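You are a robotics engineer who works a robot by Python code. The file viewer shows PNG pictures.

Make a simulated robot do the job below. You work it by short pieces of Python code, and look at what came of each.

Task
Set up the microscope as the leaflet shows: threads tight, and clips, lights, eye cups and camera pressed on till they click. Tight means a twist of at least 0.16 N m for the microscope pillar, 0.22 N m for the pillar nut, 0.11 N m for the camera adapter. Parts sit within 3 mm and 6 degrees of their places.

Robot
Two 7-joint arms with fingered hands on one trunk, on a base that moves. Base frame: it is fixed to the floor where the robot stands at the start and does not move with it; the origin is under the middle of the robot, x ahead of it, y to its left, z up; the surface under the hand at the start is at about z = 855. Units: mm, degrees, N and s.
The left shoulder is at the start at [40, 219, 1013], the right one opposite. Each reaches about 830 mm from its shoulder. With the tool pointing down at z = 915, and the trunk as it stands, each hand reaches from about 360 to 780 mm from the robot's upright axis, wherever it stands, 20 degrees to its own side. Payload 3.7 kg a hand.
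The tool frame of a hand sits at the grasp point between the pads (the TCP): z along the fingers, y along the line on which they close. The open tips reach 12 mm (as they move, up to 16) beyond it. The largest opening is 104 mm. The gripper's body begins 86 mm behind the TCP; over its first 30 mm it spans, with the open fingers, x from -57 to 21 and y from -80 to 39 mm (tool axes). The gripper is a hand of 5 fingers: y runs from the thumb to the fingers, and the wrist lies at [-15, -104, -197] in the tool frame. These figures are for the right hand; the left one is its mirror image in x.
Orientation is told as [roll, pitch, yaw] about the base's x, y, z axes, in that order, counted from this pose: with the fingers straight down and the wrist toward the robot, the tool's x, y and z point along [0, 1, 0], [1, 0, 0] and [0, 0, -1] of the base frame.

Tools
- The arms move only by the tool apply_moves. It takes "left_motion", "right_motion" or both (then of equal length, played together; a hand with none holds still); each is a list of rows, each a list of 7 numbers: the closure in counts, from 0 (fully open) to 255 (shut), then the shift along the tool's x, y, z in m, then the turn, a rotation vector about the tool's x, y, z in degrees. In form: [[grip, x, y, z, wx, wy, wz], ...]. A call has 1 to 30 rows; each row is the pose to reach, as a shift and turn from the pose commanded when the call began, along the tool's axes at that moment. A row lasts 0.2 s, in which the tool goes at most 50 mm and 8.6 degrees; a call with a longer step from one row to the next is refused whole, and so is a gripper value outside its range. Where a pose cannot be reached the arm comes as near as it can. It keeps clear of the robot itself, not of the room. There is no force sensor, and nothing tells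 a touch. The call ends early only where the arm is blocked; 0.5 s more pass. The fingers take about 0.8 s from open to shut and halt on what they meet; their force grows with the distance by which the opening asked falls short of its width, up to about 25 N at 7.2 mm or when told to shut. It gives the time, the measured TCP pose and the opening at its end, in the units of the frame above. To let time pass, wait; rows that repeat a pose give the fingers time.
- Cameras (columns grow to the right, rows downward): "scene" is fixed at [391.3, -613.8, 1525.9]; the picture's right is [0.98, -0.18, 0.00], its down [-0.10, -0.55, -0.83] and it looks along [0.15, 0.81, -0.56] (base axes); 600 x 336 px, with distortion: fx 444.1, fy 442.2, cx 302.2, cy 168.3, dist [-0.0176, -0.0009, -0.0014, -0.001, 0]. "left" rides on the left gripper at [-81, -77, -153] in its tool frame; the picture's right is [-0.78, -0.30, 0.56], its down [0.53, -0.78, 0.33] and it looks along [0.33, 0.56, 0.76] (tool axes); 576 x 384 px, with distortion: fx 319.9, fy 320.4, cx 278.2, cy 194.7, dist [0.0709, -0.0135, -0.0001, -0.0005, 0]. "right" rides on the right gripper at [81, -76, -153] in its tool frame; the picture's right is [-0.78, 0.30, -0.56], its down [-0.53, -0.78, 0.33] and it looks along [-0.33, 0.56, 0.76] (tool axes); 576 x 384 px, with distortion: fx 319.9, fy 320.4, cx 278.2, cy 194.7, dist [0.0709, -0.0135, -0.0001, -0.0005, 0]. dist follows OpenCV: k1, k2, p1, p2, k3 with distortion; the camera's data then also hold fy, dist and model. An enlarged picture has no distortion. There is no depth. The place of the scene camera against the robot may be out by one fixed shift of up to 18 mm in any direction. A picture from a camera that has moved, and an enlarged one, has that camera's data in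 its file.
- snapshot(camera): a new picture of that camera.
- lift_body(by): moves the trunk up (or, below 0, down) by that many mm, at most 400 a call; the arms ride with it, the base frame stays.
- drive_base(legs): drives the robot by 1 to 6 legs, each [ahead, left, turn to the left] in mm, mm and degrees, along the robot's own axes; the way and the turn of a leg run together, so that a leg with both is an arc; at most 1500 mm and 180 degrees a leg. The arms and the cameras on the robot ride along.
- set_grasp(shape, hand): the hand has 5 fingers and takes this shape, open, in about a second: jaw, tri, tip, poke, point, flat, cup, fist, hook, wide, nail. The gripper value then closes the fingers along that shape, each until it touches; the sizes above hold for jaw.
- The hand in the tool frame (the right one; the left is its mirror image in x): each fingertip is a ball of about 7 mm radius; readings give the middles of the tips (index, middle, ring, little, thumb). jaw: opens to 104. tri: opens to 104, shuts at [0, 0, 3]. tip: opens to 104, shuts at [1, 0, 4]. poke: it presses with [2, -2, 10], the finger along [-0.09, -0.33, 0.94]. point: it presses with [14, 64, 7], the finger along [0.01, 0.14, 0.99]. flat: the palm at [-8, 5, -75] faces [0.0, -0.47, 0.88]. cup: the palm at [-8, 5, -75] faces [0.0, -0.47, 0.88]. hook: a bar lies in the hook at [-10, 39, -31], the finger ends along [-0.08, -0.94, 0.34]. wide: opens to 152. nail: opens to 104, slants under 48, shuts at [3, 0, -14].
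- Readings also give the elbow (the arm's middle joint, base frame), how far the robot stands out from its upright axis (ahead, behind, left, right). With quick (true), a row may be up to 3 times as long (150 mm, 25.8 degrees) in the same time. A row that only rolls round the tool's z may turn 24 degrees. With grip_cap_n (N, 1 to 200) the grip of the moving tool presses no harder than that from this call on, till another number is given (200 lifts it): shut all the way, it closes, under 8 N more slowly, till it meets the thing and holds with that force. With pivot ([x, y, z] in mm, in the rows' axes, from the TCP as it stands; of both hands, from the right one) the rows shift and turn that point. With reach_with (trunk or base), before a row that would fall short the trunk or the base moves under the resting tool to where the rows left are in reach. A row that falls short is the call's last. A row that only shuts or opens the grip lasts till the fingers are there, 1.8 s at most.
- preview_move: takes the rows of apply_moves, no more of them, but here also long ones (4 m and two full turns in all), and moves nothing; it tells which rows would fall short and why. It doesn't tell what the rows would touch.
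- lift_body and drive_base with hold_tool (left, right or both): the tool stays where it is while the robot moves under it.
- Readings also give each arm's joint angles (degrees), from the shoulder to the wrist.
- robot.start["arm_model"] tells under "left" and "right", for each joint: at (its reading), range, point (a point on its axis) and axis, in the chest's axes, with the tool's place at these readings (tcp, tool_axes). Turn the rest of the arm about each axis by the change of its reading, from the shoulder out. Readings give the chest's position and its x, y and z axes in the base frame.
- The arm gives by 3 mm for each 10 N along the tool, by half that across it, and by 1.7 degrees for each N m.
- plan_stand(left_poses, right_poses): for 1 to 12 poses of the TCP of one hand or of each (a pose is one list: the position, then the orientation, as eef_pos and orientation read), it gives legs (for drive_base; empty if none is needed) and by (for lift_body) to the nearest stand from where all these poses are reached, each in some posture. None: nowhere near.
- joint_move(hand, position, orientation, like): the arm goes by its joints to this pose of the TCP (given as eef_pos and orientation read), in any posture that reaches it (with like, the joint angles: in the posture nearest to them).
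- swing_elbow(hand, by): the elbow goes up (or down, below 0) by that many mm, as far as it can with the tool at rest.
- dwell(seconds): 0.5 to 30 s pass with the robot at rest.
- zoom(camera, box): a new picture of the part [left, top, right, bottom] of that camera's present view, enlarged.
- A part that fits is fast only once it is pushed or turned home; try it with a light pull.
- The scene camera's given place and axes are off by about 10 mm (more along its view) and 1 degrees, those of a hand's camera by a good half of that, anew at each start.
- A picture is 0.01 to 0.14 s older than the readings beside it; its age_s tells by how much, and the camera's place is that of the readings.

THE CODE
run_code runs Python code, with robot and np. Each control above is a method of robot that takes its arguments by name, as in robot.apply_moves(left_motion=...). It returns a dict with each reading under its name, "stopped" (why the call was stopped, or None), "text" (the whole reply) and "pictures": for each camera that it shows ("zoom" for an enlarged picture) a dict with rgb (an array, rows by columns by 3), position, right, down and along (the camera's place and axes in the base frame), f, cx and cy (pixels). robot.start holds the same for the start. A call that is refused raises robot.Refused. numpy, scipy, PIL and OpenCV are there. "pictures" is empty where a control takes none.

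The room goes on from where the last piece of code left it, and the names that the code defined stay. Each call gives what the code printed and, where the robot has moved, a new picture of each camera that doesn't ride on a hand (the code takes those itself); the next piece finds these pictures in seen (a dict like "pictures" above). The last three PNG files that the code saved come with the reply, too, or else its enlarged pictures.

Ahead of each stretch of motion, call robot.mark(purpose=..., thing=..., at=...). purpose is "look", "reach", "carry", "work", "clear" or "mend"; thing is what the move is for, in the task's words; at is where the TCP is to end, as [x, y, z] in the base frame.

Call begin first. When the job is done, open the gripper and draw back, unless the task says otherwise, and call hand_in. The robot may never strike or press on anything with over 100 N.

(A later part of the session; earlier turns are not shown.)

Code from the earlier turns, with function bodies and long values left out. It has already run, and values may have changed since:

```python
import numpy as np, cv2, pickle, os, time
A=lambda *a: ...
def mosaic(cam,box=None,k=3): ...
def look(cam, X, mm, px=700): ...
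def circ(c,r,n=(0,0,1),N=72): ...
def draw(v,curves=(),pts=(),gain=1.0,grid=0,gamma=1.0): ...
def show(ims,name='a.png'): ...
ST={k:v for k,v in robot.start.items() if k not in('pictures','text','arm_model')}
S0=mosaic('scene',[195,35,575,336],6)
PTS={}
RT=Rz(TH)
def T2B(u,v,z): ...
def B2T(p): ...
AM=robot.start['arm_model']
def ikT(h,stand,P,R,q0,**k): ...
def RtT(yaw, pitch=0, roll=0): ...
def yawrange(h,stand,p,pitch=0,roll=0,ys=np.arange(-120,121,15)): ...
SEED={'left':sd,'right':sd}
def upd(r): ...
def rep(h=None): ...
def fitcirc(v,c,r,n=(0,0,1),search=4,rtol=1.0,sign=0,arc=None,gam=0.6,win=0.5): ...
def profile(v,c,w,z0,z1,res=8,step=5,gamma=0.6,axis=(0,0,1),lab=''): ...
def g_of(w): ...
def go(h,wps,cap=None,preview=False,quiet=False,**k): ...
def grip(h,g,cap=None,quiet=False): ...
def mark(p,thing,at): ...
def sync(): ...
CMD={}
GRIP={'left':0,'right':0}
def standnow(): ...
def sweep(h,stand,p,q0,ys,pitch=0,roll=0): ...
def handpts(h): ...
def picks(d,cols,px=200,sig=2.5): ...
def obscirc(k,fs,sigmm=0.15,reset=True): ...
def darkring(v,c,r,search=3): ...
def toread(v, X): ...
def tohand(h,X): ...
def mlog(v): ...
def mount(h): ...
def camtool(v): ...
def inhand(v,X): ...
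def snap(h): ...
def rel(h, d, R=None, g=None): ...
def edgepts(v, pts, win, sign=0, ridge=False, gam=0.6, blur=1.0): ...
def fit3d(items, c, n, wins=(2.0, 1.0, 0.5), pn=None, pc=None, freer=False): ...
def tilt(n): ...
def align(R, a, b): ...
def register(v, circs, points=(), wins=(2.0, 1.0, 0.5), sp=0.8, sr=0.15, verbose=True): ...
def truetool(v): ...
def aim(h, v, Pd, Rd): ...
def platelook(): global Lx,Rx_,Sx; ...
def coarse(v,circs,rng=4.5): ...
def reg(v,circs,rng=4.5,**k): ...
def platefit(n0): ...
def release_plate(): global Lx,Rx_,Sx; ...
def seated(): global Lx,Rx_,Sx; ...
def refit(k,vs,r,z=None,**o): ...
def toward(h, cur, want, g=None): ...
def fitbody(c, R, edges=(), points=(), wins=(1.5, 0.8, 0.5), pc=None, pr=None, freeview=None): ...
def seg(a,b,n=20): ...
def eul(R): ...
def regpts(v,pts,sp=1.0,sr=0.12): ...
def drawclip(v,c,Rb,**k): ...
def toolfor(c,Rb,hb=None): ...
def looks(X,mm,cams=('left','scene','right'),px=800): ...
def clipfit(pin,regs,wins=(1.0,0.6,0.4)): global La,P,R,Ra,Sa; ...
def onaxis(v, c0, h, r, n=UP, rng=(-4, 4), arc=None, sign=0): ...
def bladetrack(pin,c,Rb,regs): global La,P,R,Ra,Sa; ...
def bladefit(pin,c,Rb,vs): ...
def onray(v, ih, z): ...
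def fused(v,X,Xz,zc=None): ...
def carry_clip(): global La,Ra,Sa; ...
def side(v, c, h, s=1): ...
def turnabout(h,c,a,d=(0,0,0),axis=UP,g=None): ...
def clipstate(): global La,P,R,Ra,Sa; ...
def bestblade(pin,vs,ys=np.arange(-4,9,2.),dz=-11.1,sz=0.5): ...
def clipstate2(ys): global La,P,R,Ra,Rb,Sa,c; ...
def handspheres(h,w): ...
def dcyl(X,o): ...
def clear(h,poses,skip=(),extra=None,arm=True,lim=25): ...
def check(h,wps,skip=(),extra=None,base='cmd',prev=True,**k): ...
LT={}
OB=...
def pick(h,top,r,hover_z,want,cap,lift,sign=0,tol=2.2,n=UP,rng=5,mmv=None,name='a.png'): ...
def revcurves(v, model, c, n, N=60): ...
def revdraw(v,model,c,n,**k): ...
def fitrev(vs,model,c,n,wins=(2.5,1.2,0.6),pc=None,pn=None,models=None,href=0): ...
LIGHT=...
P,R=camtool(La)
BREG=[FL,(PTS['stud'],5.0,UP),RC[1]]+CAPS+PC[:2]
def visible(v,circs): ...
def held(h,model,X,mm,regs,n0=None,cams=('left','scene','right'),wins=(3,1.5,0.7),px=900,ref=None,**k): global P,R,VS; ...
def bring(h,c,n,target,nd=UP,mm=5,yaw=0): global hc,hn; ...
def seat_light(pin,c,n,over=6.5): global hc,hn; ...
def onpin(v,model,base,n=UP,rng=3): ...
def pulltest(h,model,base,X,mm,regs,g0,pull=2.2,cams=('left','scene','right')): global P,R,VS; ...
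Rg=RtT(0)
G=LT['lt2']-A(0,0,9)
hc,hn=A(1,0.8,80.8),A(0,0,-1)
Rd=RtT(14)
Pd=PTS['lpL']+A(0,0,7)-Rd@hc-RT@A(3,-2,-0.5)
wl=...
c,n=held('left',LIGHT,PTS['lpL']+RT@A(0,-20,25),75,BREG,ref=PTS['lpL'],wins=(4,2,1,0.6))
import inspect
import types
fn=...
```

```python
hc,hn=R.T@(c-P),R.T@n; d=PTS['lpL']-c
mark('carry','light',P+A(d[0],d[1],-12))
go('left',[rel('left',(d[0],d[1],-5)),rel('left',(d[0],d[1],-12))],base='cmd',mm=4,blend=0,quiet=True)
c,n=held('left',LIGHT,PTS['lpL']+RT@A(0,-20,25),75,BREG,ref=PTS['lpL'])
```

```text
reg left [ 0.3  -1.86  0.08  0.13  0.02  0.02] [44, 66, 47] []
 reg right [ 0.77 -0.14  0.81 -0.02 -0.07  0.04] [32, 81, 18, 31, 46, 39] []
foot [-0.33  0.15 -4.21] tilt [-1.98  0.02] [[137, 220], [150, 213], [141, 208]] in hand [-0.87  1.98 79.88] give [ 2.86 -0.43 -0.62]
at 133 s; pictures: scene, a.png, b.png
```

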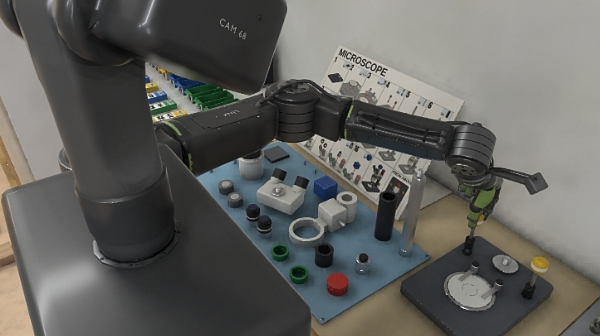

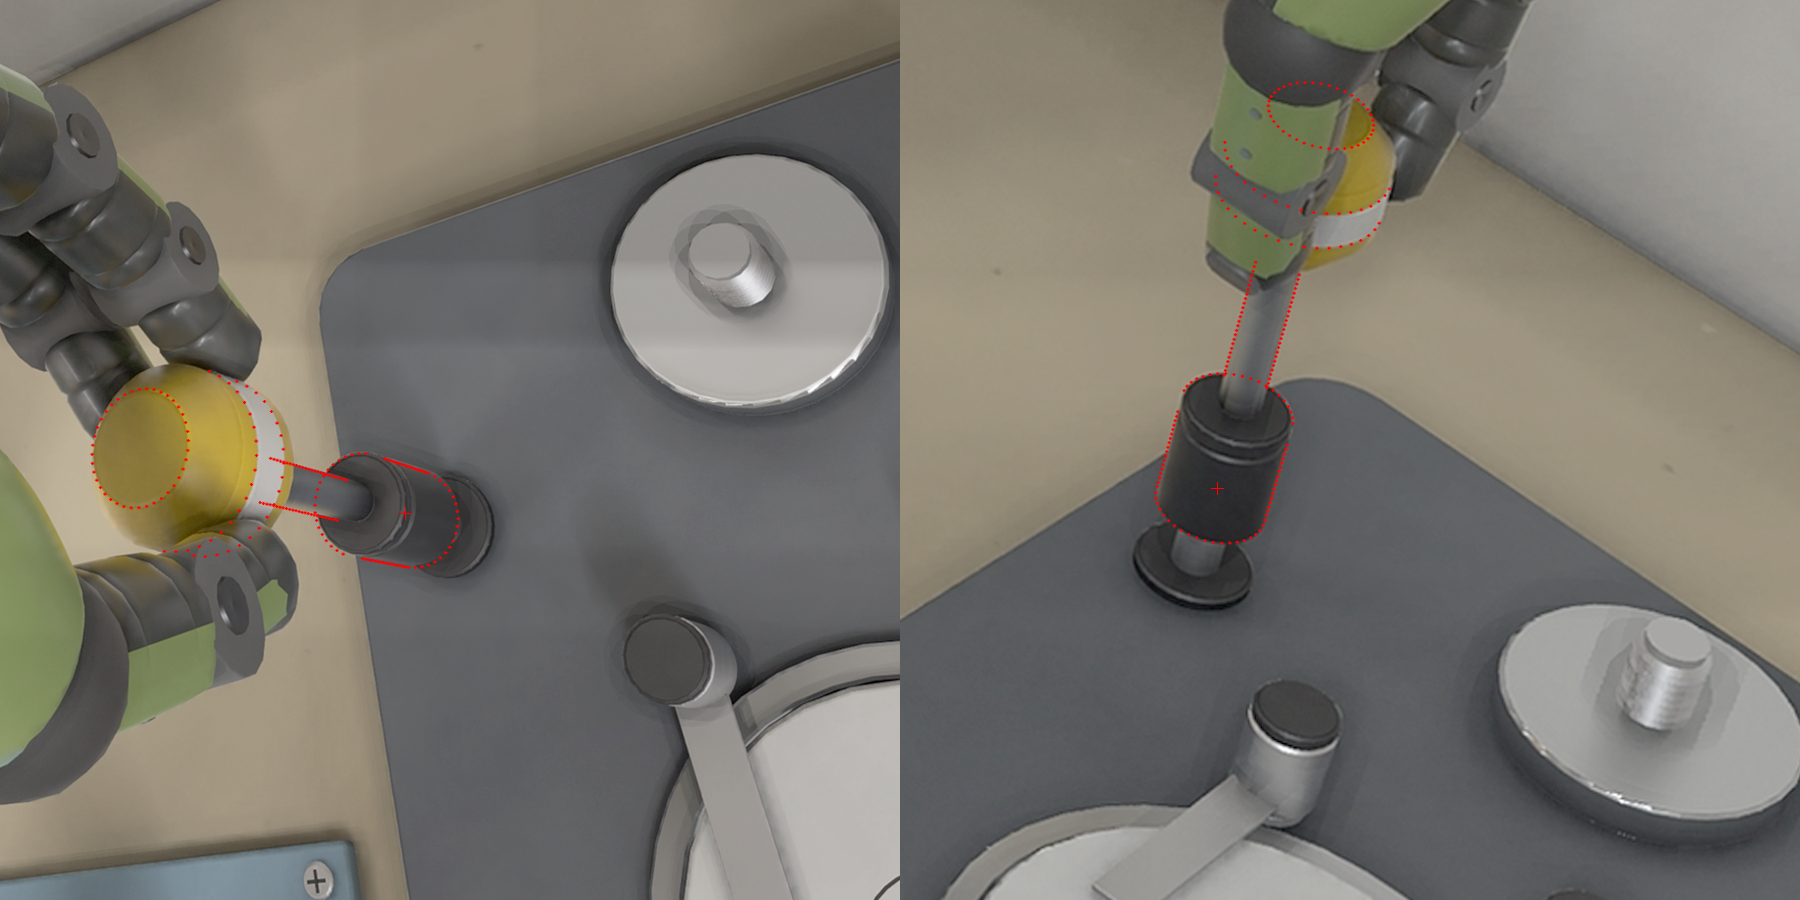

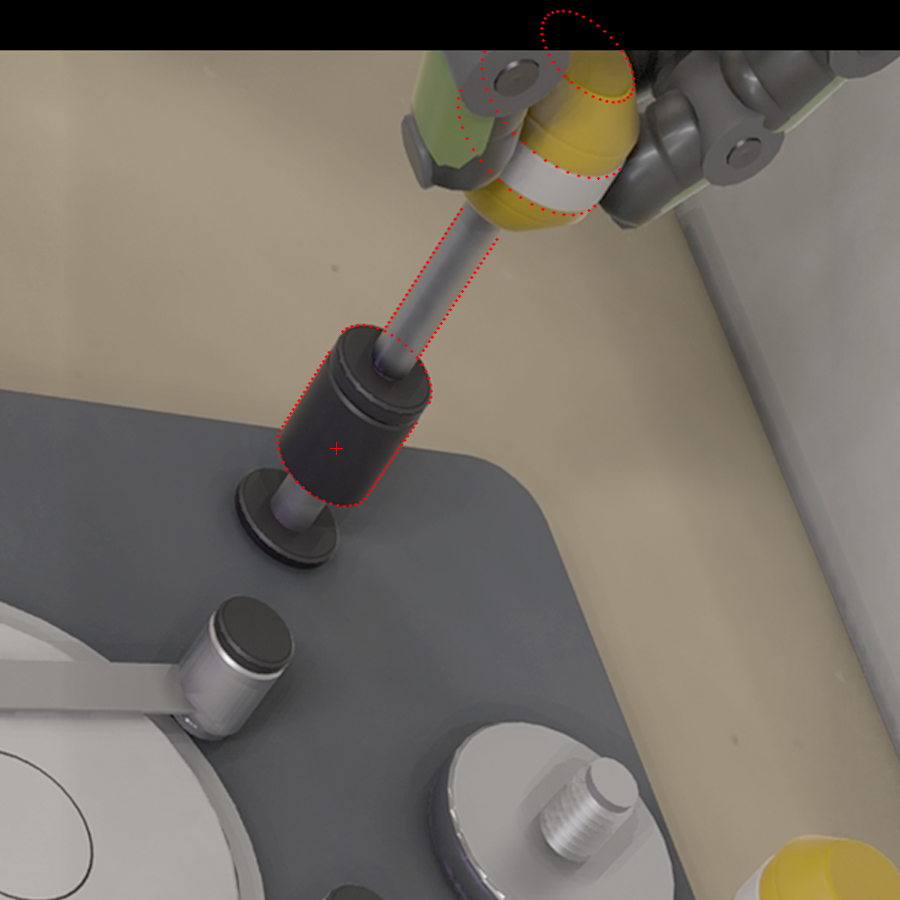

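```python
c,n,g0=seat_light('lpL',c,n)
```

```text
[[-8.9, 13.8, 4.0], [8.9, 14.7, 2.6], [25.9, -4.0, -66.3], [36.8, -5.3, -70.8], [-1.3, -16.3, 3.4]]
 reg left [ 1.69 -1.08  0.98  0.07  0.1   0.04] [44, 57, 43] []
 reg right [ 0.8  -0.08  0.9  -0.01 -0.07  0.04] [34, 81, 18, 30, 53, 53] []
foot [ -0.82  -0.26 -17.14] tilt [0.64 0.15] [[133, 240], [141, 209], [135, 224]] in hand [ 0.46 -1.34 79.49] give [ 2.75 -1.08  6.34]
at 134 s; pictures: scene, a.png, b.png
```

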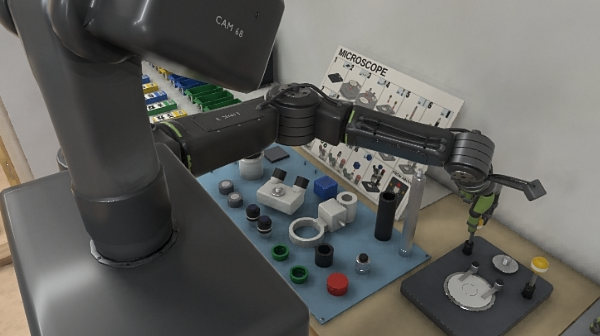

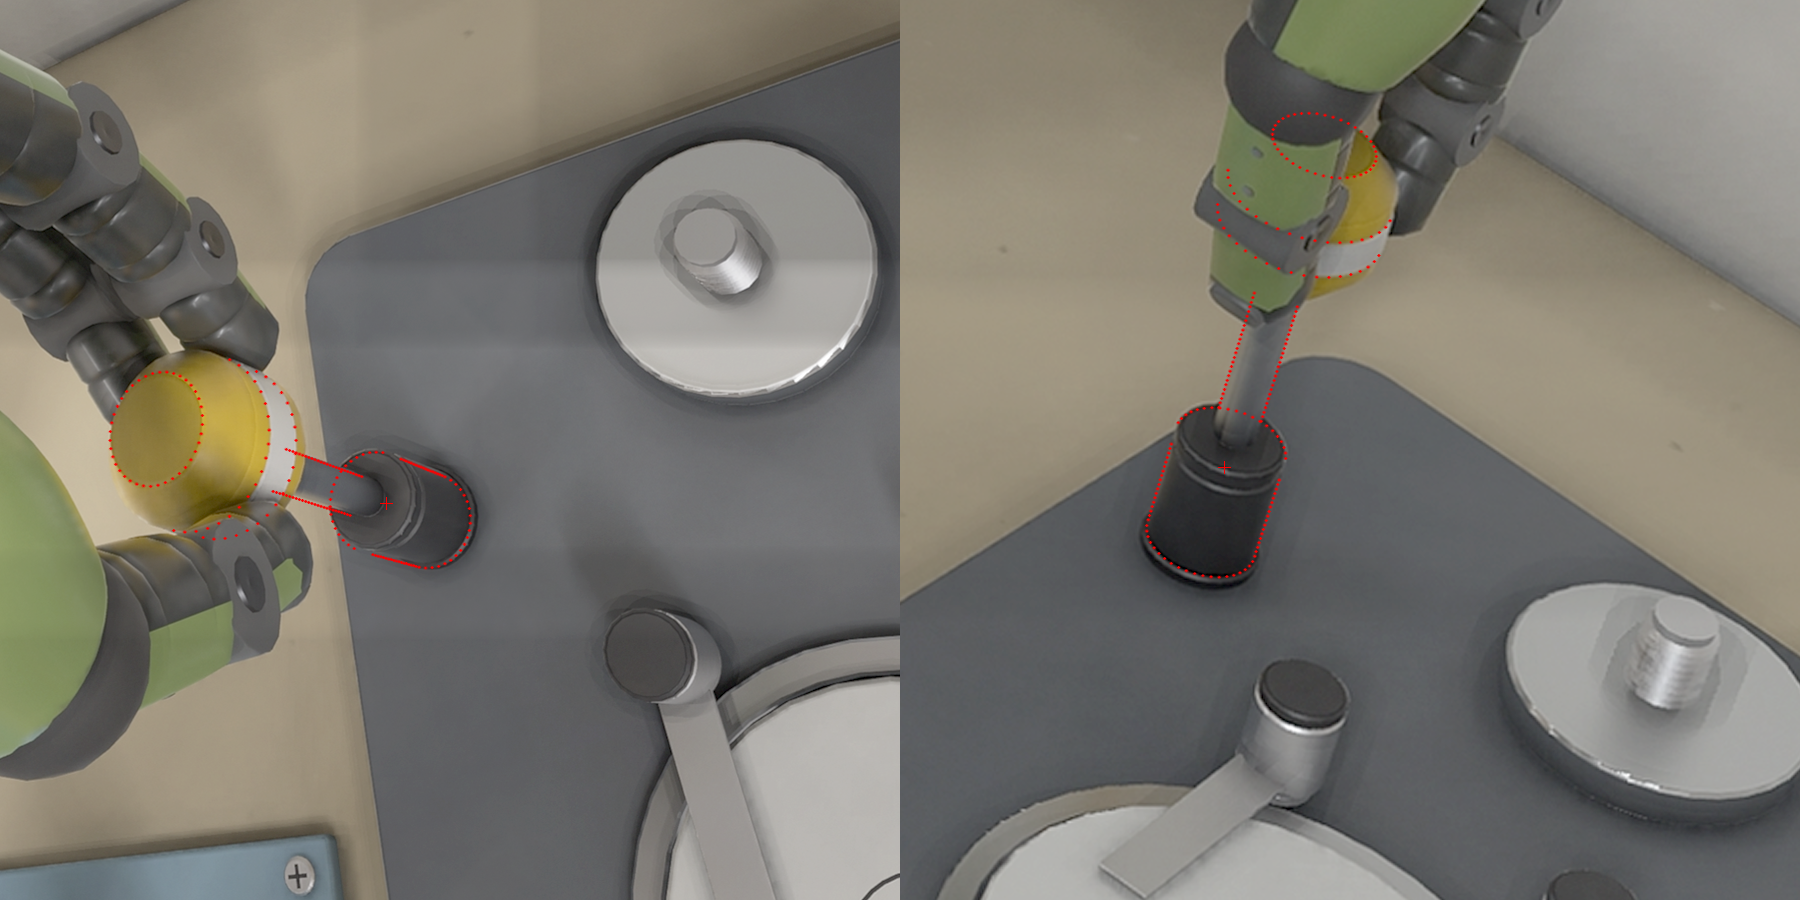

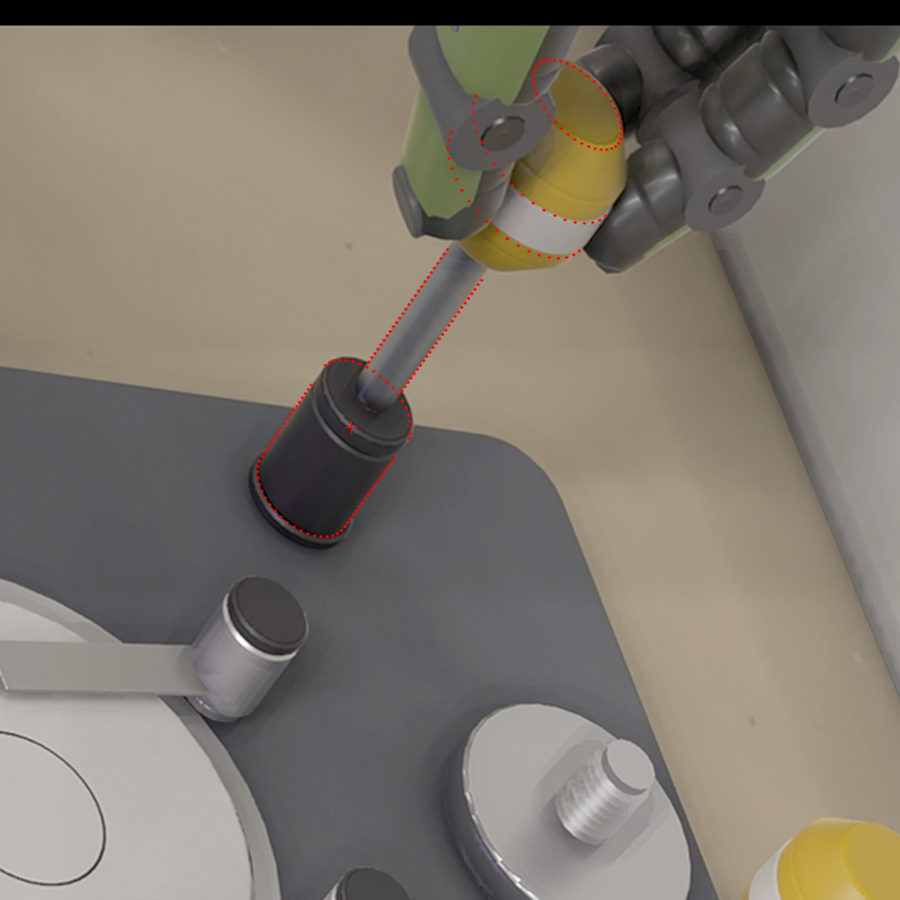

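```python
pulltest('left',LIGHT,PTS['lpL']+A(0,0,-17.5),PTS['lpL']+RT@A(0,-20,20),75,BREG,g0)
s1=look('scene',PTS['lpR']+A(0,0,20),75,900); a=onpin(s1,LIGHT,PTS['lpR']+A(0,0,-17.5)); print('right light',(a[0]-PTS['lpR'])[2]+17.5,a[2])
```

```text
pressed give 6.965437213089558 height before/after -0.5232547293262542 -0.5331294277771121 [0.41 0.45] [[141, 207]] [[135, 209]] give now -1.4617908838602034
right light -0.5466510121044621 [[171, 254]]
at 135 s; pictures: scene, a.png
```

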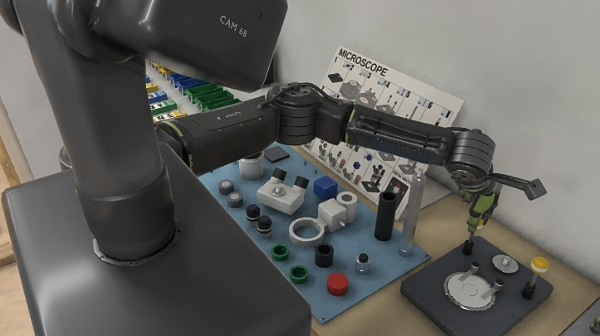

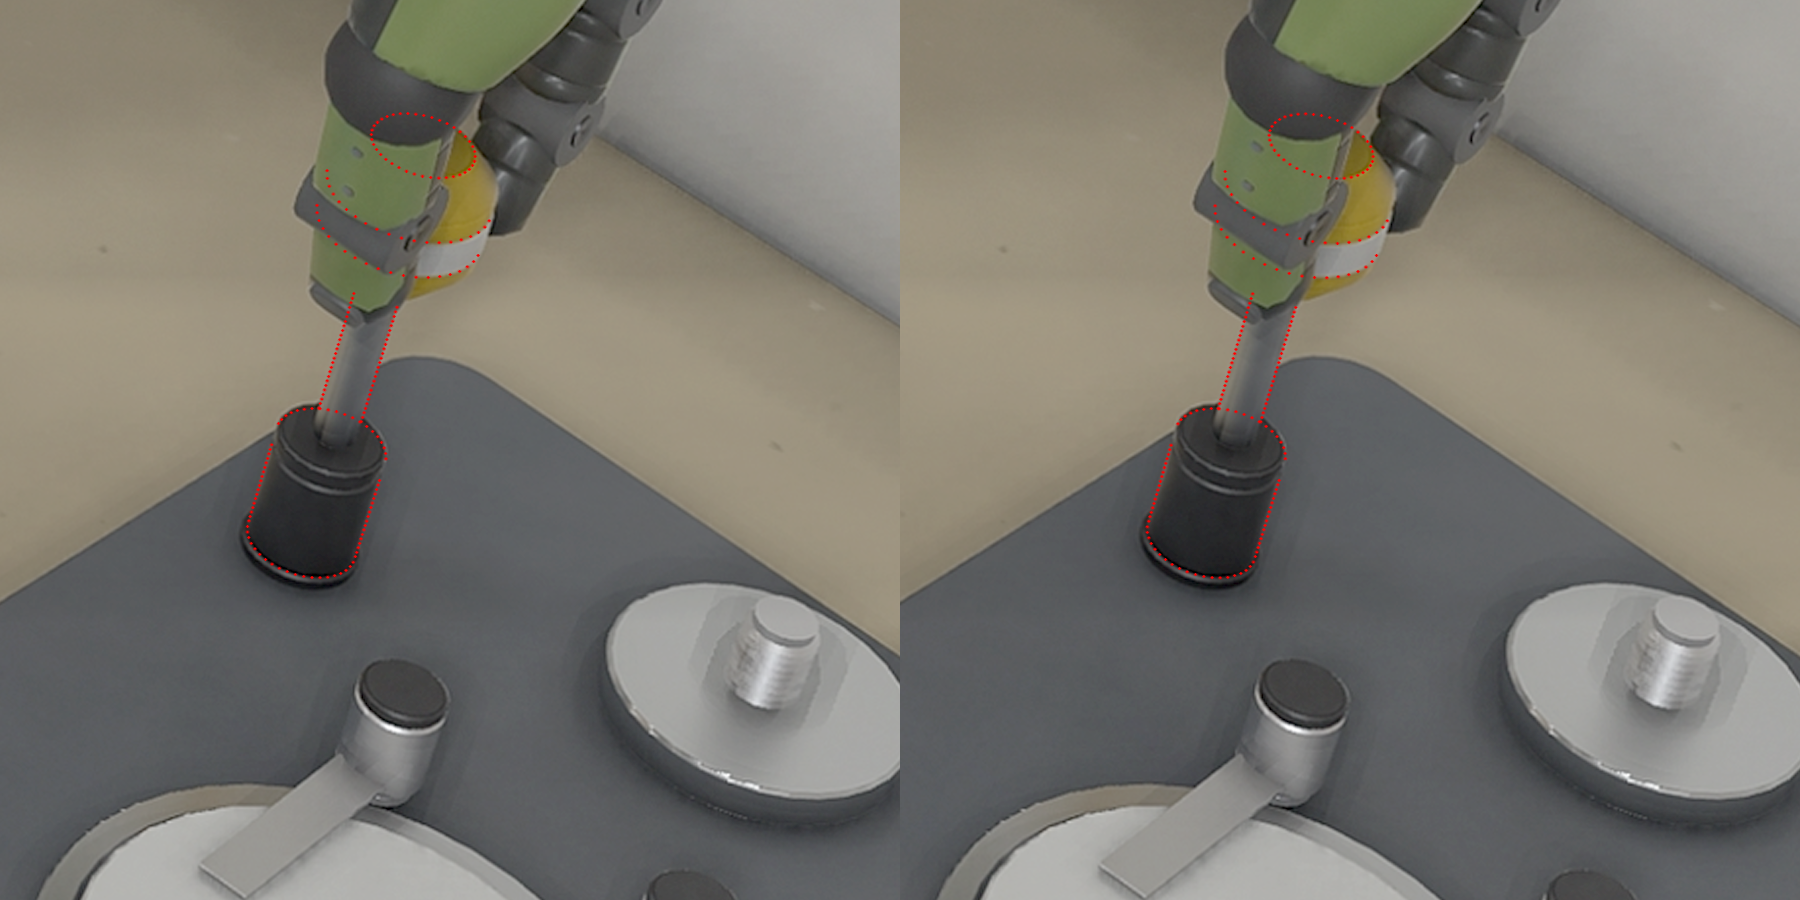

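```python
print(standnow(),SEED)
print(' '*30,'-180..180 step 15')
ys=np.arange(-180,181,15)
for st in [standnow(),(120,-280,25,1196),(120,-280,25,1230),(130,-340,25,1230)]:
    print(st)
    for h in ('left','right'):
        for nm,p in [('pil pick',(659,-291,1040)),('pil lift',(659,-291,1100)),('pil place',(782,-442,1065)),('nut',(782,-442,1090)),('spL over',(782,-442,1200))]:
            print('  %-6s %-10s'%(h,nm),yawrange(h,st,p,ys=ys))
print([ (h,AM[h]['range']) for h in AM])
```

```text
(np.float64(120.35343059864418), np.float64(-406.40655967040857), 25.0, 1195.6) {'left': [array([ 17.6 , 120.69,  21.25,  96.36, 118.71, -85.58,  16.34]), array([ 126.12,    6.48,  -72.28,   83.36,  -93.55,  107.53, -104.05]), array([ 40.,  30., -20.,  60., -60.,  80., -60.]), array([ 40.,  60., -20.,  60.,  60., -80.,  60.])], 'right': [array([ 17.6 , 120.69,  21.25,  96.36, 118.71, -85.58,  16.34]), array([ 126.12,    6.48,  -72.28,   83.36,  -93.55,  107.53, -104.05]), array([ 40.,  30., -20.,  60., -60.,  80., -60.]), array([ 40.,  60., -20.,  60.,  60., -80.,  60.])]}
                               -180..180 step 15
(np.float64(120.35343059864418), np.float64(-406.40655967040857), 25.0, 1195.6)
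  left   pil pick   ..##########0########....
  left   pil lift   ...#########0########....
  left   pil place  ........####0##..........
  left   nut        ........####0##..........
  left   spL over   ..........##0............
  right  pil pick   .........###0#######.....
  right  pil lift   ..........##0#######.....
  right  pil place  .........###0####........
  right  nut        .........###0####........
  right  spL over   ..........##0###.........
(120, -280, 25, 1196)
  left   pil pick   ...#########0######......
  left   pil lift   ....########0#####.......
  left   pil place  ............|............
  left   nut        ............|............
  left   spL over   ............|............
  right  pil pick   .....#######0#########...
  right  pil lift   ......######0#########...
  right  pil place  .......#####0####........
  right  nut        .......#####0####........
  right  spL over   ........####0###.........
(120, -280, 25, 1230)
  left   pil pick   ...#########0######......
  left   pil lift   ...#########0######......
  left   pil place  ............|............
  left   nut        ............|............
  left   spL over   ............|............
  right  pil pick   .....#######0#########...
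  right  pil lift   ......######0#########...
  right  pil place  .......#####0#####.......
  right  nut        .......#####0####........
  right  spL over   ........####0####........
(130, -340, 25, 1230)
  left   pil pick   ..##########0########....
  left   pil lift   ..##########0#######.....
  left   pil place  .........###0............
  left   nut        .........###0............
  left   spL over   ..........##|............
  right  pil pick   .......#####0#########...
  right  pil lift   .......#####0#########...
  right  pil place  .......#####0#####.......
  right  nut        .......#####0#####.......
  right  spL over   ........####0####........
[('left', [[-66.0, 170.0], [-23.0, 147.0], [-147.0, 147.0], [2.0, 144.0], [-164.0, 164.0], [-115.0, 115.0], [-172.0, 172.0]]), ('right', [[-66.0, 170.0], [-23.0, 147.0], [-147.0, 147.0], [2.0, 144.0], [-164.0, 164.0], [-115.0, 115.0], [-172.0, 172.0]])]
at 135 s; pictures: none, as the robot has not moved
```

```python
print({k:B2T(v).round(1) for k,v in PTS.items() if not k.startswith('L')})
sp=look('scene',PTS['pil']+A(0,0,-107),130,1400)
sl=look('scene',PTS['spL']+A(0,0,-55),75,900)
show([profile(sp,PTS['pil'],25,1020,1080,res=10,lab='pil top'),profile(sp,PTS['pil'],25,840,900,res=10,lab='pil foot'),profile(S0,PTS['pil'],25,1020,1080,res=10,lab='S0')],'a.png')
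show([profile(sp,PTS['pil'],30,835,1085,res=4,step=10),profile(sl,PTS['spL'],30,835,985,res=6.6)],'b.png')
```

```text
{'scrNR': array([ 418.7, -323.5,  855.5]), 'pil': array([ 659.3, -291.1, 1068.1]), 'stud': array([ 781.7, -441.9,  895.3]), 'lpR': array([ 751.6, -509.7,  891.1]), 'cpL': array([ 718.9, -414.6,  886. ]), 'cpR': array([ 718.6, -468.7,  886. ]), 'hstud': array([521.7, -21.1, 917.6]), 'adap': array([ 555.1, -275.4,  893.5]), 'nut': array([ 484.9, -283.1,  875.2]), 'knA': array([454. , 112.6, 875.8]), 'knB': array([448.2,  55.1, 875.8]), 'cl1': array([680.9,  95.9, 871.4]), 'cl2': array([680.6,  47.7, 871.4]), 'plate': array([639. , 179.4, 868. ]), 'body': array([539.3, 137.7, 954.2]), 'sleeve': array([ 632.7, -130.9,  909.6]), 'spL': array([ 659.5, -226.1,  963.6]), 'spS': array([ 506.7, -212.4,  887.4]), 'ey1': array([447.6, -32.8, 902.6]), 'ey2': array([447.9, -80.1, 902.7]), 'cup1': array([ 442. , -149.4,  870.2]), 'cup2': array([ 439.1, -220.3,  870.2]), 'scrFR': array([ 692.3, -324.3,  855.5]), 'scrFL': array([694.3, 232.2, 855.6]), 'lpL': array([ 752.1, -373.7,  891. ])}
at 135 s; pictures: a.png, b.png
```

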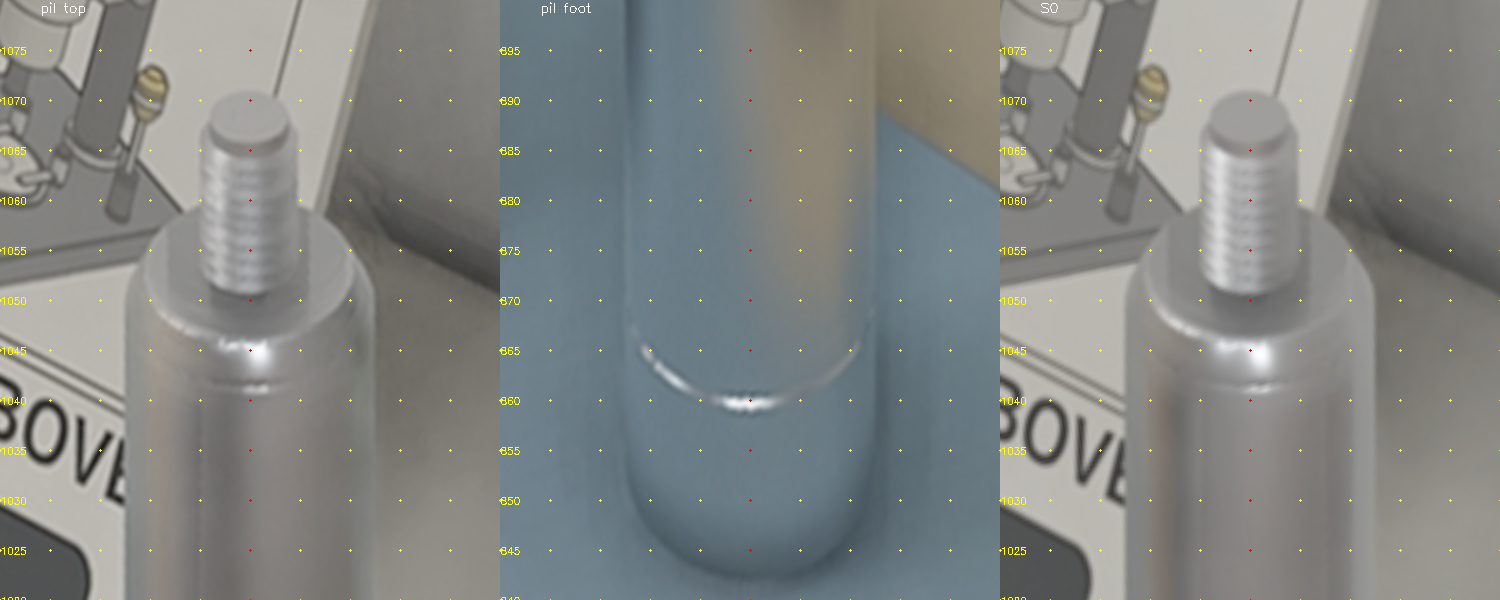

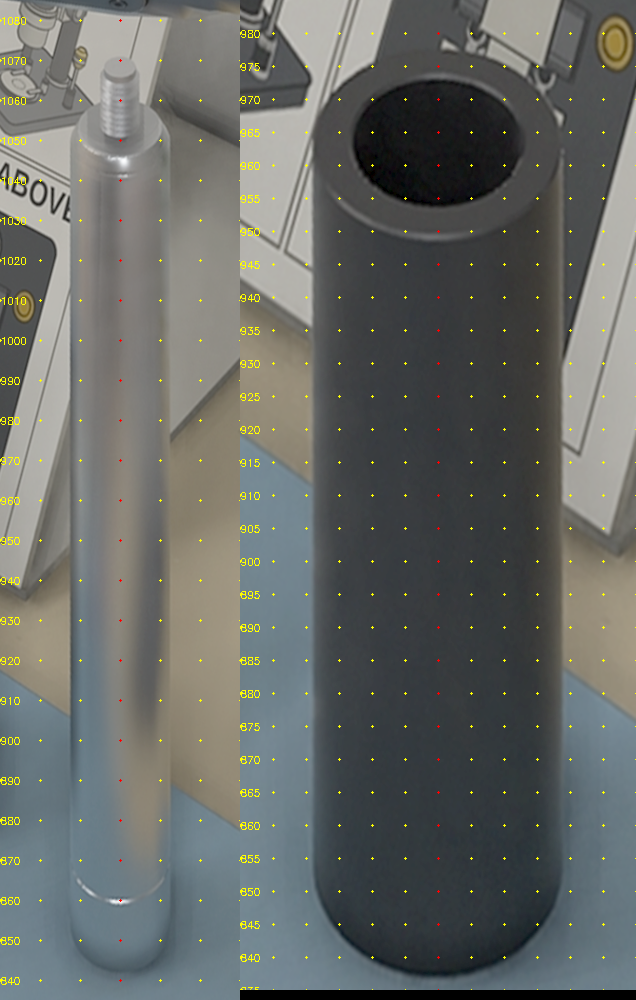

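```python
src='''
def campose(h,P,R):
    mp,mR=mount(h); return P+R@mp,R@mR
def sees(h,P,R,X,w=60,others=()):
    p,Rc=campose(h,P,R); out=[]
    S=handspheres(h,w)[:23]; C=[np.c_[P+S[:,:3]@R.T,S[:,3]]]
    for h2,P2,R2,w2 in others:
        S=handspheres(h2,w2); C.append(np.c_[P2+S[:,:3]@R2.T,S[:,3]])
    C=np.vstack(C)
    for x in np.atleast_2d(X):
        c=(x-p)@Rc; u=A(278+320*c[0]/c[2],195+320*c[1]/c[2]); L=np.linalg.norm(x-p); d=(x-p)/L
        t=np.clip((C[:,:3]-p)@d,0,L); gap=(np.linalg.norm(p+t[:,None]*d-C[:,:3],axis=1)-C[:,3])[t>35]
        out.append((int(u[0]),int(u[1]),int(L),int(gap.min()) if len(gap) else 99))
    return B2T(p).round(0),out
'''
open('lib12.py','w').write(src); exec(src)
OB['ltL']=(752.2,-373.5,13,870,963)
tg=[T2B(782,-442,895),T2B(782,-442,1093),T2B(782,-442,1200),T2B(671,-442,876),T2B(659,-291,1060)]
SB=(120,-280,25,1196)
for p,y,pi in [((580,-100,1080),-45,15),((600,-60,1080),-50,25),((620,-60,1080),-40,25),((620,-60,1060),-30,20),((640,-60,1090),-40,30),((620,-40,1080),-60,30)]:
    print(p,y,pi,sees('left',T2B(*p),RtT(y,pi),tg), ikT('left',SB,T2B(*p),RtT(y,pi),A(ST['left_joint angles']))[:2])
```

```text
(580, -100, 1080) -45 15 (array([ 442.,  -77., 1208.]), [(357, 90, 588, 62), (288, -15, 512, 65), (232, -100, 499, 68), (426, 88, 543, 70), (325, 67, 338, 59)]) (array([ 97.26,  70.13, -88.85, 120.82,  89.74, -44.5 ,   8.36]), np.float64(0.15325800710677293))
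(600, -60, 1080) -50 25 (array([ 451.,   -9., 1186.]), [(381, 118, 617, 61), (317, 21, 552, 65), (272, -47, 544, 67), (449, 110, 575, 70), (358, 72, 371, 65)]) (array([ 95.27,  76.85, -92.47, 113.44, 114.31, -33.21, -25.26]), np.float64(0.23809129151658054))
(620, -60, 1080) -40 25 (array([ 465.,  -36., 1186.]), [(434, 96, 591, 70), (372, -19, 523, 75), (327, -104, 515, 75), (517, 92, 550, 77), (413, 47, 344, 73)]) (array([ 97.61,  75.23, -95.14, 116.04,  91.67, -29.76,   1.23]), np.float64(0.03262696927517978))
(620, -60, 1060) -30 20 (array([ 471.,  -68., 1177.]), [(468, 46, 562, 77), (411, -104, 493, 95), (363, -231, 486, 98), (567, 48, 520, 82), (444, -8, 314, 80)]) (array([ 94.87,  72.93, -92.93, 120.3 ,  68.45, -38.02,  28.7 ]), np.float64(0.011337022640262744))
(640, -60, 1090) -40 30 (array([ 478.,  -30., 1184.]), [(461, 117, 587, 71), (400, 2, 519, 76), (356, -78, 512, 76), (553, 114, 549, 78), (447, 63, 340, 74)]) (array([100.18,  74.17, -99.5 , 113.03,  96.32, -22.85,  -3.97]), np.float64(0.11976685567866807))
(620, -40, 1080) -60 30 (array([ 478.,   43., 1174.]), [(369, 147, 636, 55), (306, 59, 578, 54), (265, 1, 573, 56), (432, 134, 601, 65), (354, 89, 396, 62)]) (array([ 84.76,  73.89, -83.21,  99.55, 139.68, -42.31, -57.43]), np.float64(0.0507817492089699))
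at 135 s; pictures: none, as the robot has not moved
```

```python
Pc,Rc=CMD['left']
GRIP['left']=g_of(42)
wl=[(Pc+A(0,0,45),Rc,g_of(42)),(T2B(735,-345,1110),RtT(0,8),g_of(50)),(T2B(620,-175,1100),RtT(-62,25),g_of(50))]
check('left',wl,skip=('ltL',))
GRIP['left']=255
print(sees('left',T2B(620,-50,1100),RtT(-62,25),tg))
```

```text
clearance left 25 rows: [('pil', (18.2, 14, 0))]
  14 every row is in reach
(array([ 485.,   31., 1206.]), [(354, 144, 638, 51), (291, 60, 569, 49), (247, 0, 558, 53), (416, 132, 605, 64), (345, 97, 393, 60)])
at 135 s; pictures: scene
```

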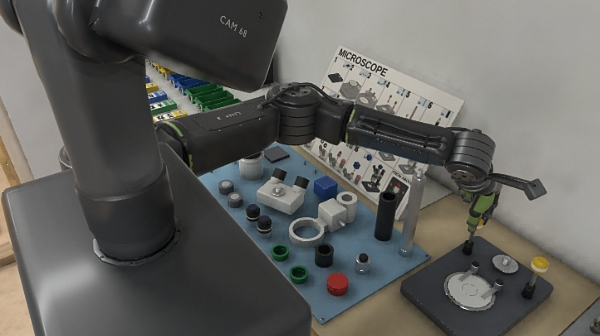

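```python
mark('clear','light',wl[-1][0])
grip('left',g_of(42),quiet=True)
go('left',wl,base='cmd',blend=30)
mark('reach','microscope pillar',T2B(659,-291,1100))
r=upd(robot.drive_base(legs=[[0,126,0]])); sync(); print(standnow()); rep()
r=upd(robot.set_grasp(shape='tri',hand='right')); GRIP['right']=0; sync(); print(ST['right_fingertips'])
```

```text
left T [ 618.45 -176.11 1100.6 ] [ -0.2  -25.1  -61.95] w 48.4 q [ 78.  70. -68.  99. 127. -51. -45.] elb [ 285.  107. 1178.] t 140.0
   off from aim (table axes) [-1.55 -1.11  0.6 ] [-0.17  0.11 -0.03]
(np.float64(121.46079410641828), np.float64(-280.5158382249357), 24.8, 1195.0)
left T [ 619.39  -50.36 1100.4 ] [ -0.2  -25.4  -61.95] w 48.4 q [ 78.  70. -68.  99. 127. -51. -45.] elb [ 286.  228. 1176.] t 141.8
right T [ 541.23 -564.63 1069.3 ] [-0.1   0.   45.05] w 103.7 q [ 62.  76. -44. 116.  97. -73.  -7.] elb [ 250. -802. 1168.] t 141.8
[[9.6, 58.2, 2.4], [-9.4, 59.6, 4.3], [-25.2, -7.0, -52.1], [-36.0, -9.4, -57.4], [-0.1, -58.9, 2.0]]
at 143 s; pictures: scene
```

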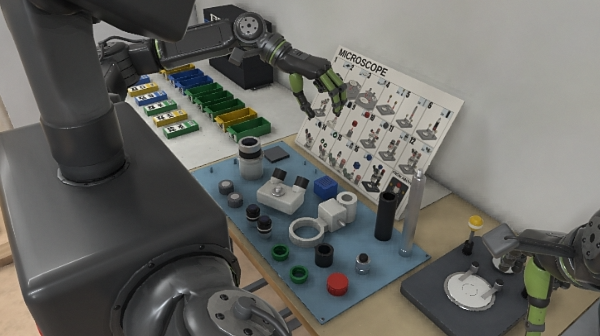

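```python
OB['pil']=(659.4,-291,12.5,854,1054); OB['pilS']=(659.4,-291,5,1054,1068)
wr=[(T2B(600,-400,1100),RtT(48),g_of(60)),(T2B(659.3,-291.1,1092),RtT(50),g_of(46))]
check('right',wr)
q=A(ST['right_joint angles'])
q,e,_=ikT('right',standnow(),T2B(659,-291,1034),RtT(50),q); print(q.round(0),e)
sweep('right',standnow(),(782,-442,1070),q,[50,60,65,70,50,30,10,-10,-30,-50,-60,-70,-80])
LO=mosaic('left',k=2); show(LO,'a.png')
```

```text
clearance right 22 rows: [('pilS', (13.9, 18, 4))]
  9 every row is in reach
[ 73.  23. -60.  90.  68. -76.  10.] 0.23403772401944764
   50 ok  [ 83.  23. -54.  50.  81. -78. -29.] elb [ 459. -609. 1174.]
   60 ok  [ 84.  19. -50.  40.  83. -83. -44.] elb [ 466. -589. 1182.]
   65 ok  [ 85.  16. -47.  33.  82. -85. -52.] elb [ 470. -574. 1189.]
   70 ok  [ 88.  12. -43.  24.  79. -88. -61.] elb [ 474. -555. 1201.]
   50 ok  [ 82.  23. -52.  50.  79. -78. -29.] elb [ 459. -608. 1172.]
   30 ok  [ 82.  27. -60.  63.  71. -73.   0.] elb [ 450. -630. 1172.]
   10 ok  [ 85.  28. -67.  69.  61. -75.  28.] elb [ 450. -633. 1182.]
   -10 ok  [ 88.  25. -73.  70.  54. -82.  52.] elb [ 456. -618. 1195.]
   -30 ok  [ 91.  20. -78.  65.  50. -90.  71.] elb [ 466. -590. 1208.]
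   -50 ok  [ 93.  12. -80.  54.  49. -99.  85.] elb [ 475. -549. 1218.]
   -60 ok  [  93.    8.  -80.   46.   48. -103.   91.] elb [ 478. -522. 1219.]
   -70 ok  [  92.    1.  -76.   35.   42. -106.   94.] elb [ 478. -488. 1218.]
   -80 ok  [  94.  -12.  -57.    8.   22. -102.   92.] elb [ 466. -418. 1233.]
at 143 s; pictures: scene, a.png
```

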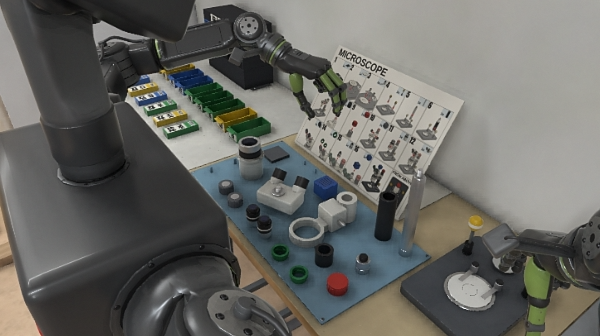

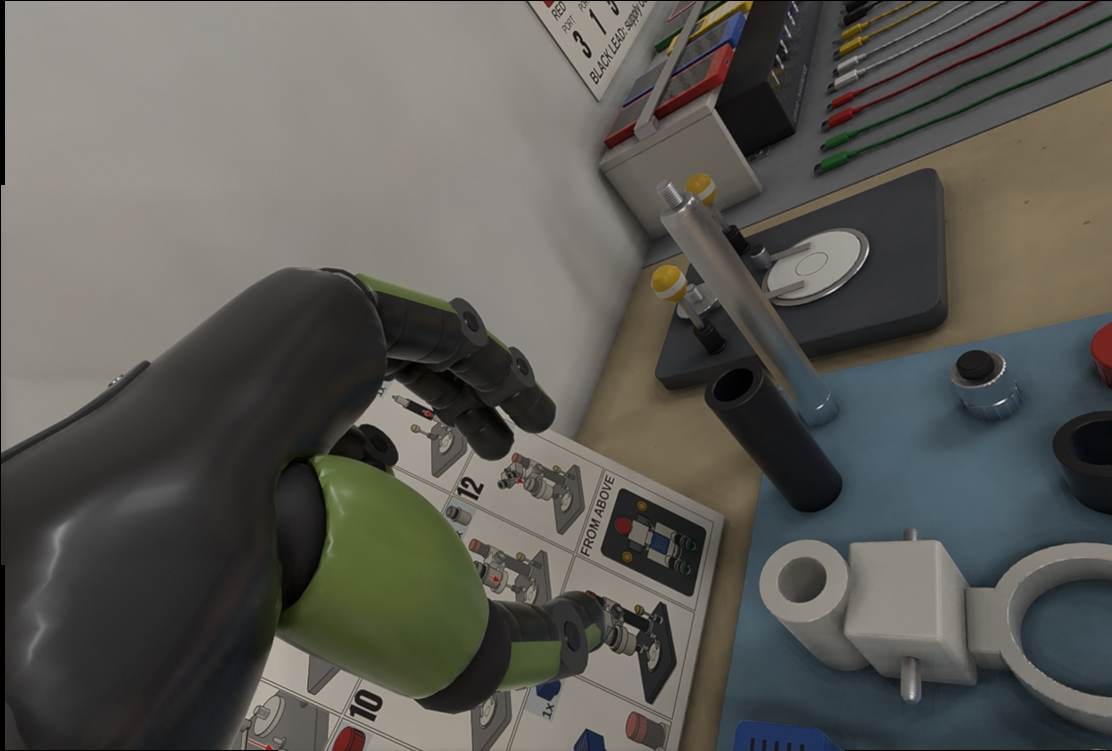

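```python
mark('reach','microscope pillar',T2B(659.3,-291.1,1034))
go('right',wr,base='cmd')
v=look('right',PTS['pil']+A(0,0,-15),45,800); mlog(v)
f=fitcirc(v,PTS['pil'],4.0,search=5,rtol=0.3); print(f[1:],B2T(f[0]-PTS['pil']))
ih,zs=fused(v,f[0],PTS['pil'],24); print(ih,zs)
vl=look('left',PTS['pil']+A(0,0,10),70,800); vs=look('scene',PTS['pil']+A(0,0,10),70,800)
show([draw(v,[circ(f[0],f[1]),circ(f[0]-A(0,0,14),10.5)],gamma=0.8),vl],'a.png'); print(ST['right_fingertips'])
```

```text
right T [ 657.57 -290.1  1093.2 ] [-0.1   0.1  49.95] w 45.9 q [ 82.  22. -59.  89.  73. -81.  11.] elb [ 458. -604. 1159.] t 145.7
   off from aim (table axes) [-1.73  1.    1.2 ] [-0.14 -0.01 -0.05]
(np.float64(4.354267379802845), 0.6666666666666667) [1.   0.13 0.  ]
[-3.15  1.33 24.13] [23.28 25.12 24.  ]
[[7.9, 29.7, 3.5], [-9.0, 29.6, 3.7], [-25.2, -7.1, -55.4], [-36.0, -7.9, -62.0], [0.2, -31.5, 3.8]]
at 146 s; pictures: scene, a.png
```

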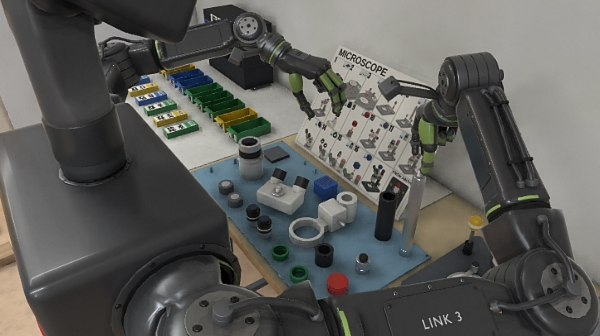

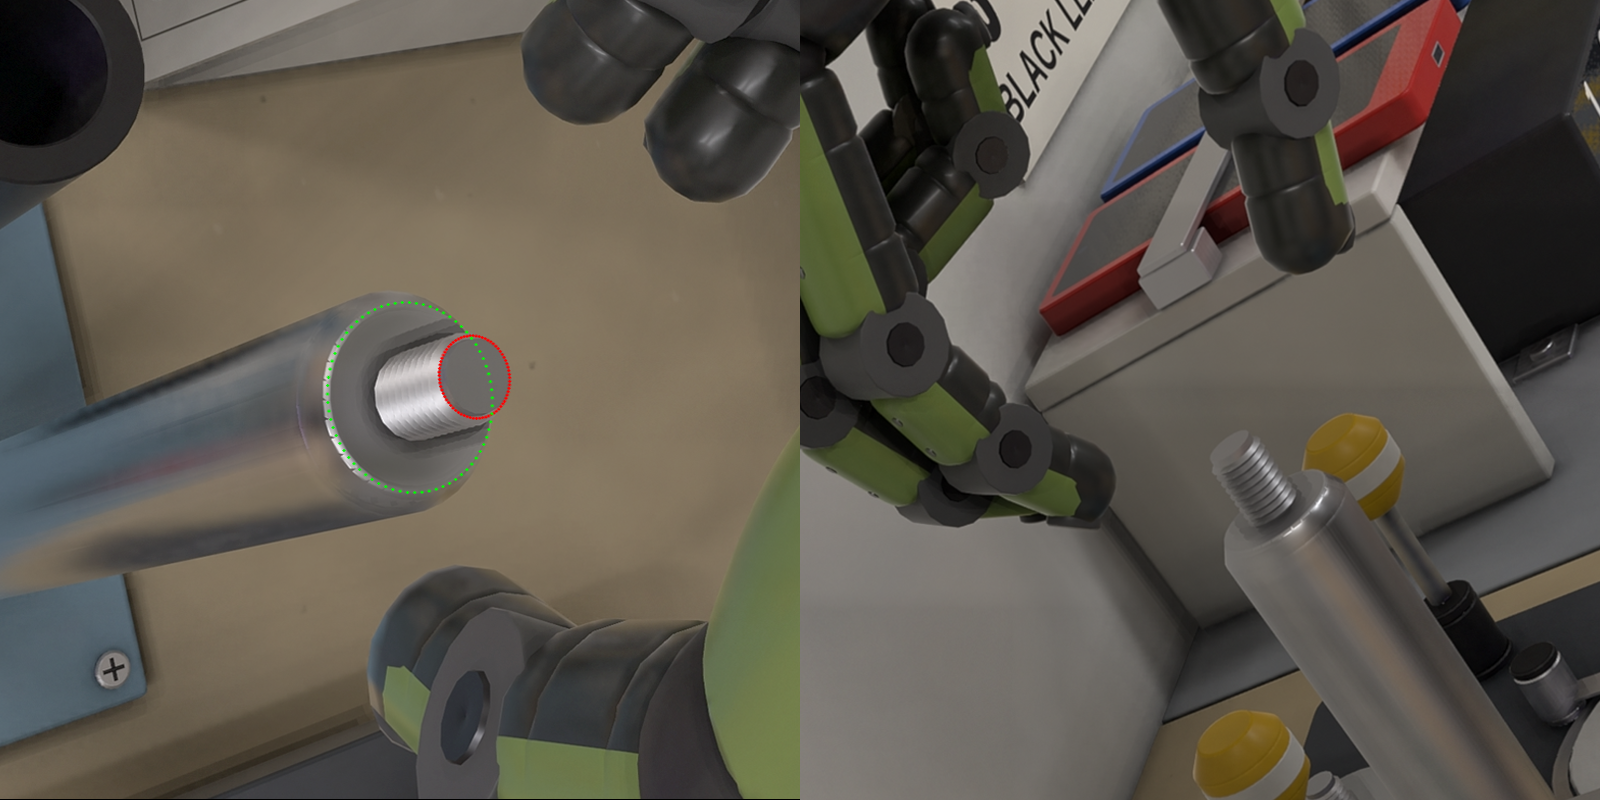

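```python
want=A(-0.3,0.3,-30)
w1=toward('right',ih,A(want[0],want[1],5)); w2=toward('right',ih,want)
go('right',[w1,w2],base='cmd',mm=18,blend=8)
v=look('right',PTS['pil']+A(0,0,-15),45,800); mlog(v)
f=fitcirc(v,PTS['pil'],4.2,search=5,rtol=0.2); print(f[1:],B2T(f[0]-PTS['pil']))
ih,zs=fused(v,f[0],PTS['pil'],-30); print(ih,zs)
vl=look('left',PTS['pil']+A(0,0,-20),70,800)
show([draw(v,[circ(f[0],f[1]),circ(f[0]-A(0,0,14),10.5)],gamma=0.8),vl],'a.png'); print(ST['right_fingertips'])
```

```text
right T [ 660.53 -291.8  1038.8 ] [-0.1   0.2  49.95] w 45.9 q [ 76.  24. -61.  90.  69. -76.  10.] elb [ 451. -611. 1128.] t 147.1
   off from aim (table axes) [-1.62  0.34  0.93] [-0.22  0.05 -0.05]
(np.float64(3.9837850771707344), 0.9111111111111111) [ 1.56 -0.13  0.  ]
[  1.11   0.64 -30.07] [-30.91 -29.28 -30.  ]
[[7.9, 29.7, 3.5], [-9.0, 29.6, 3.7], [-25.2, -7.1, -55.4], [-36.0, -7.9, -62.0], [0.2, -31.5, 3.8]]
at 147 s; pictures: scene, a.png
```

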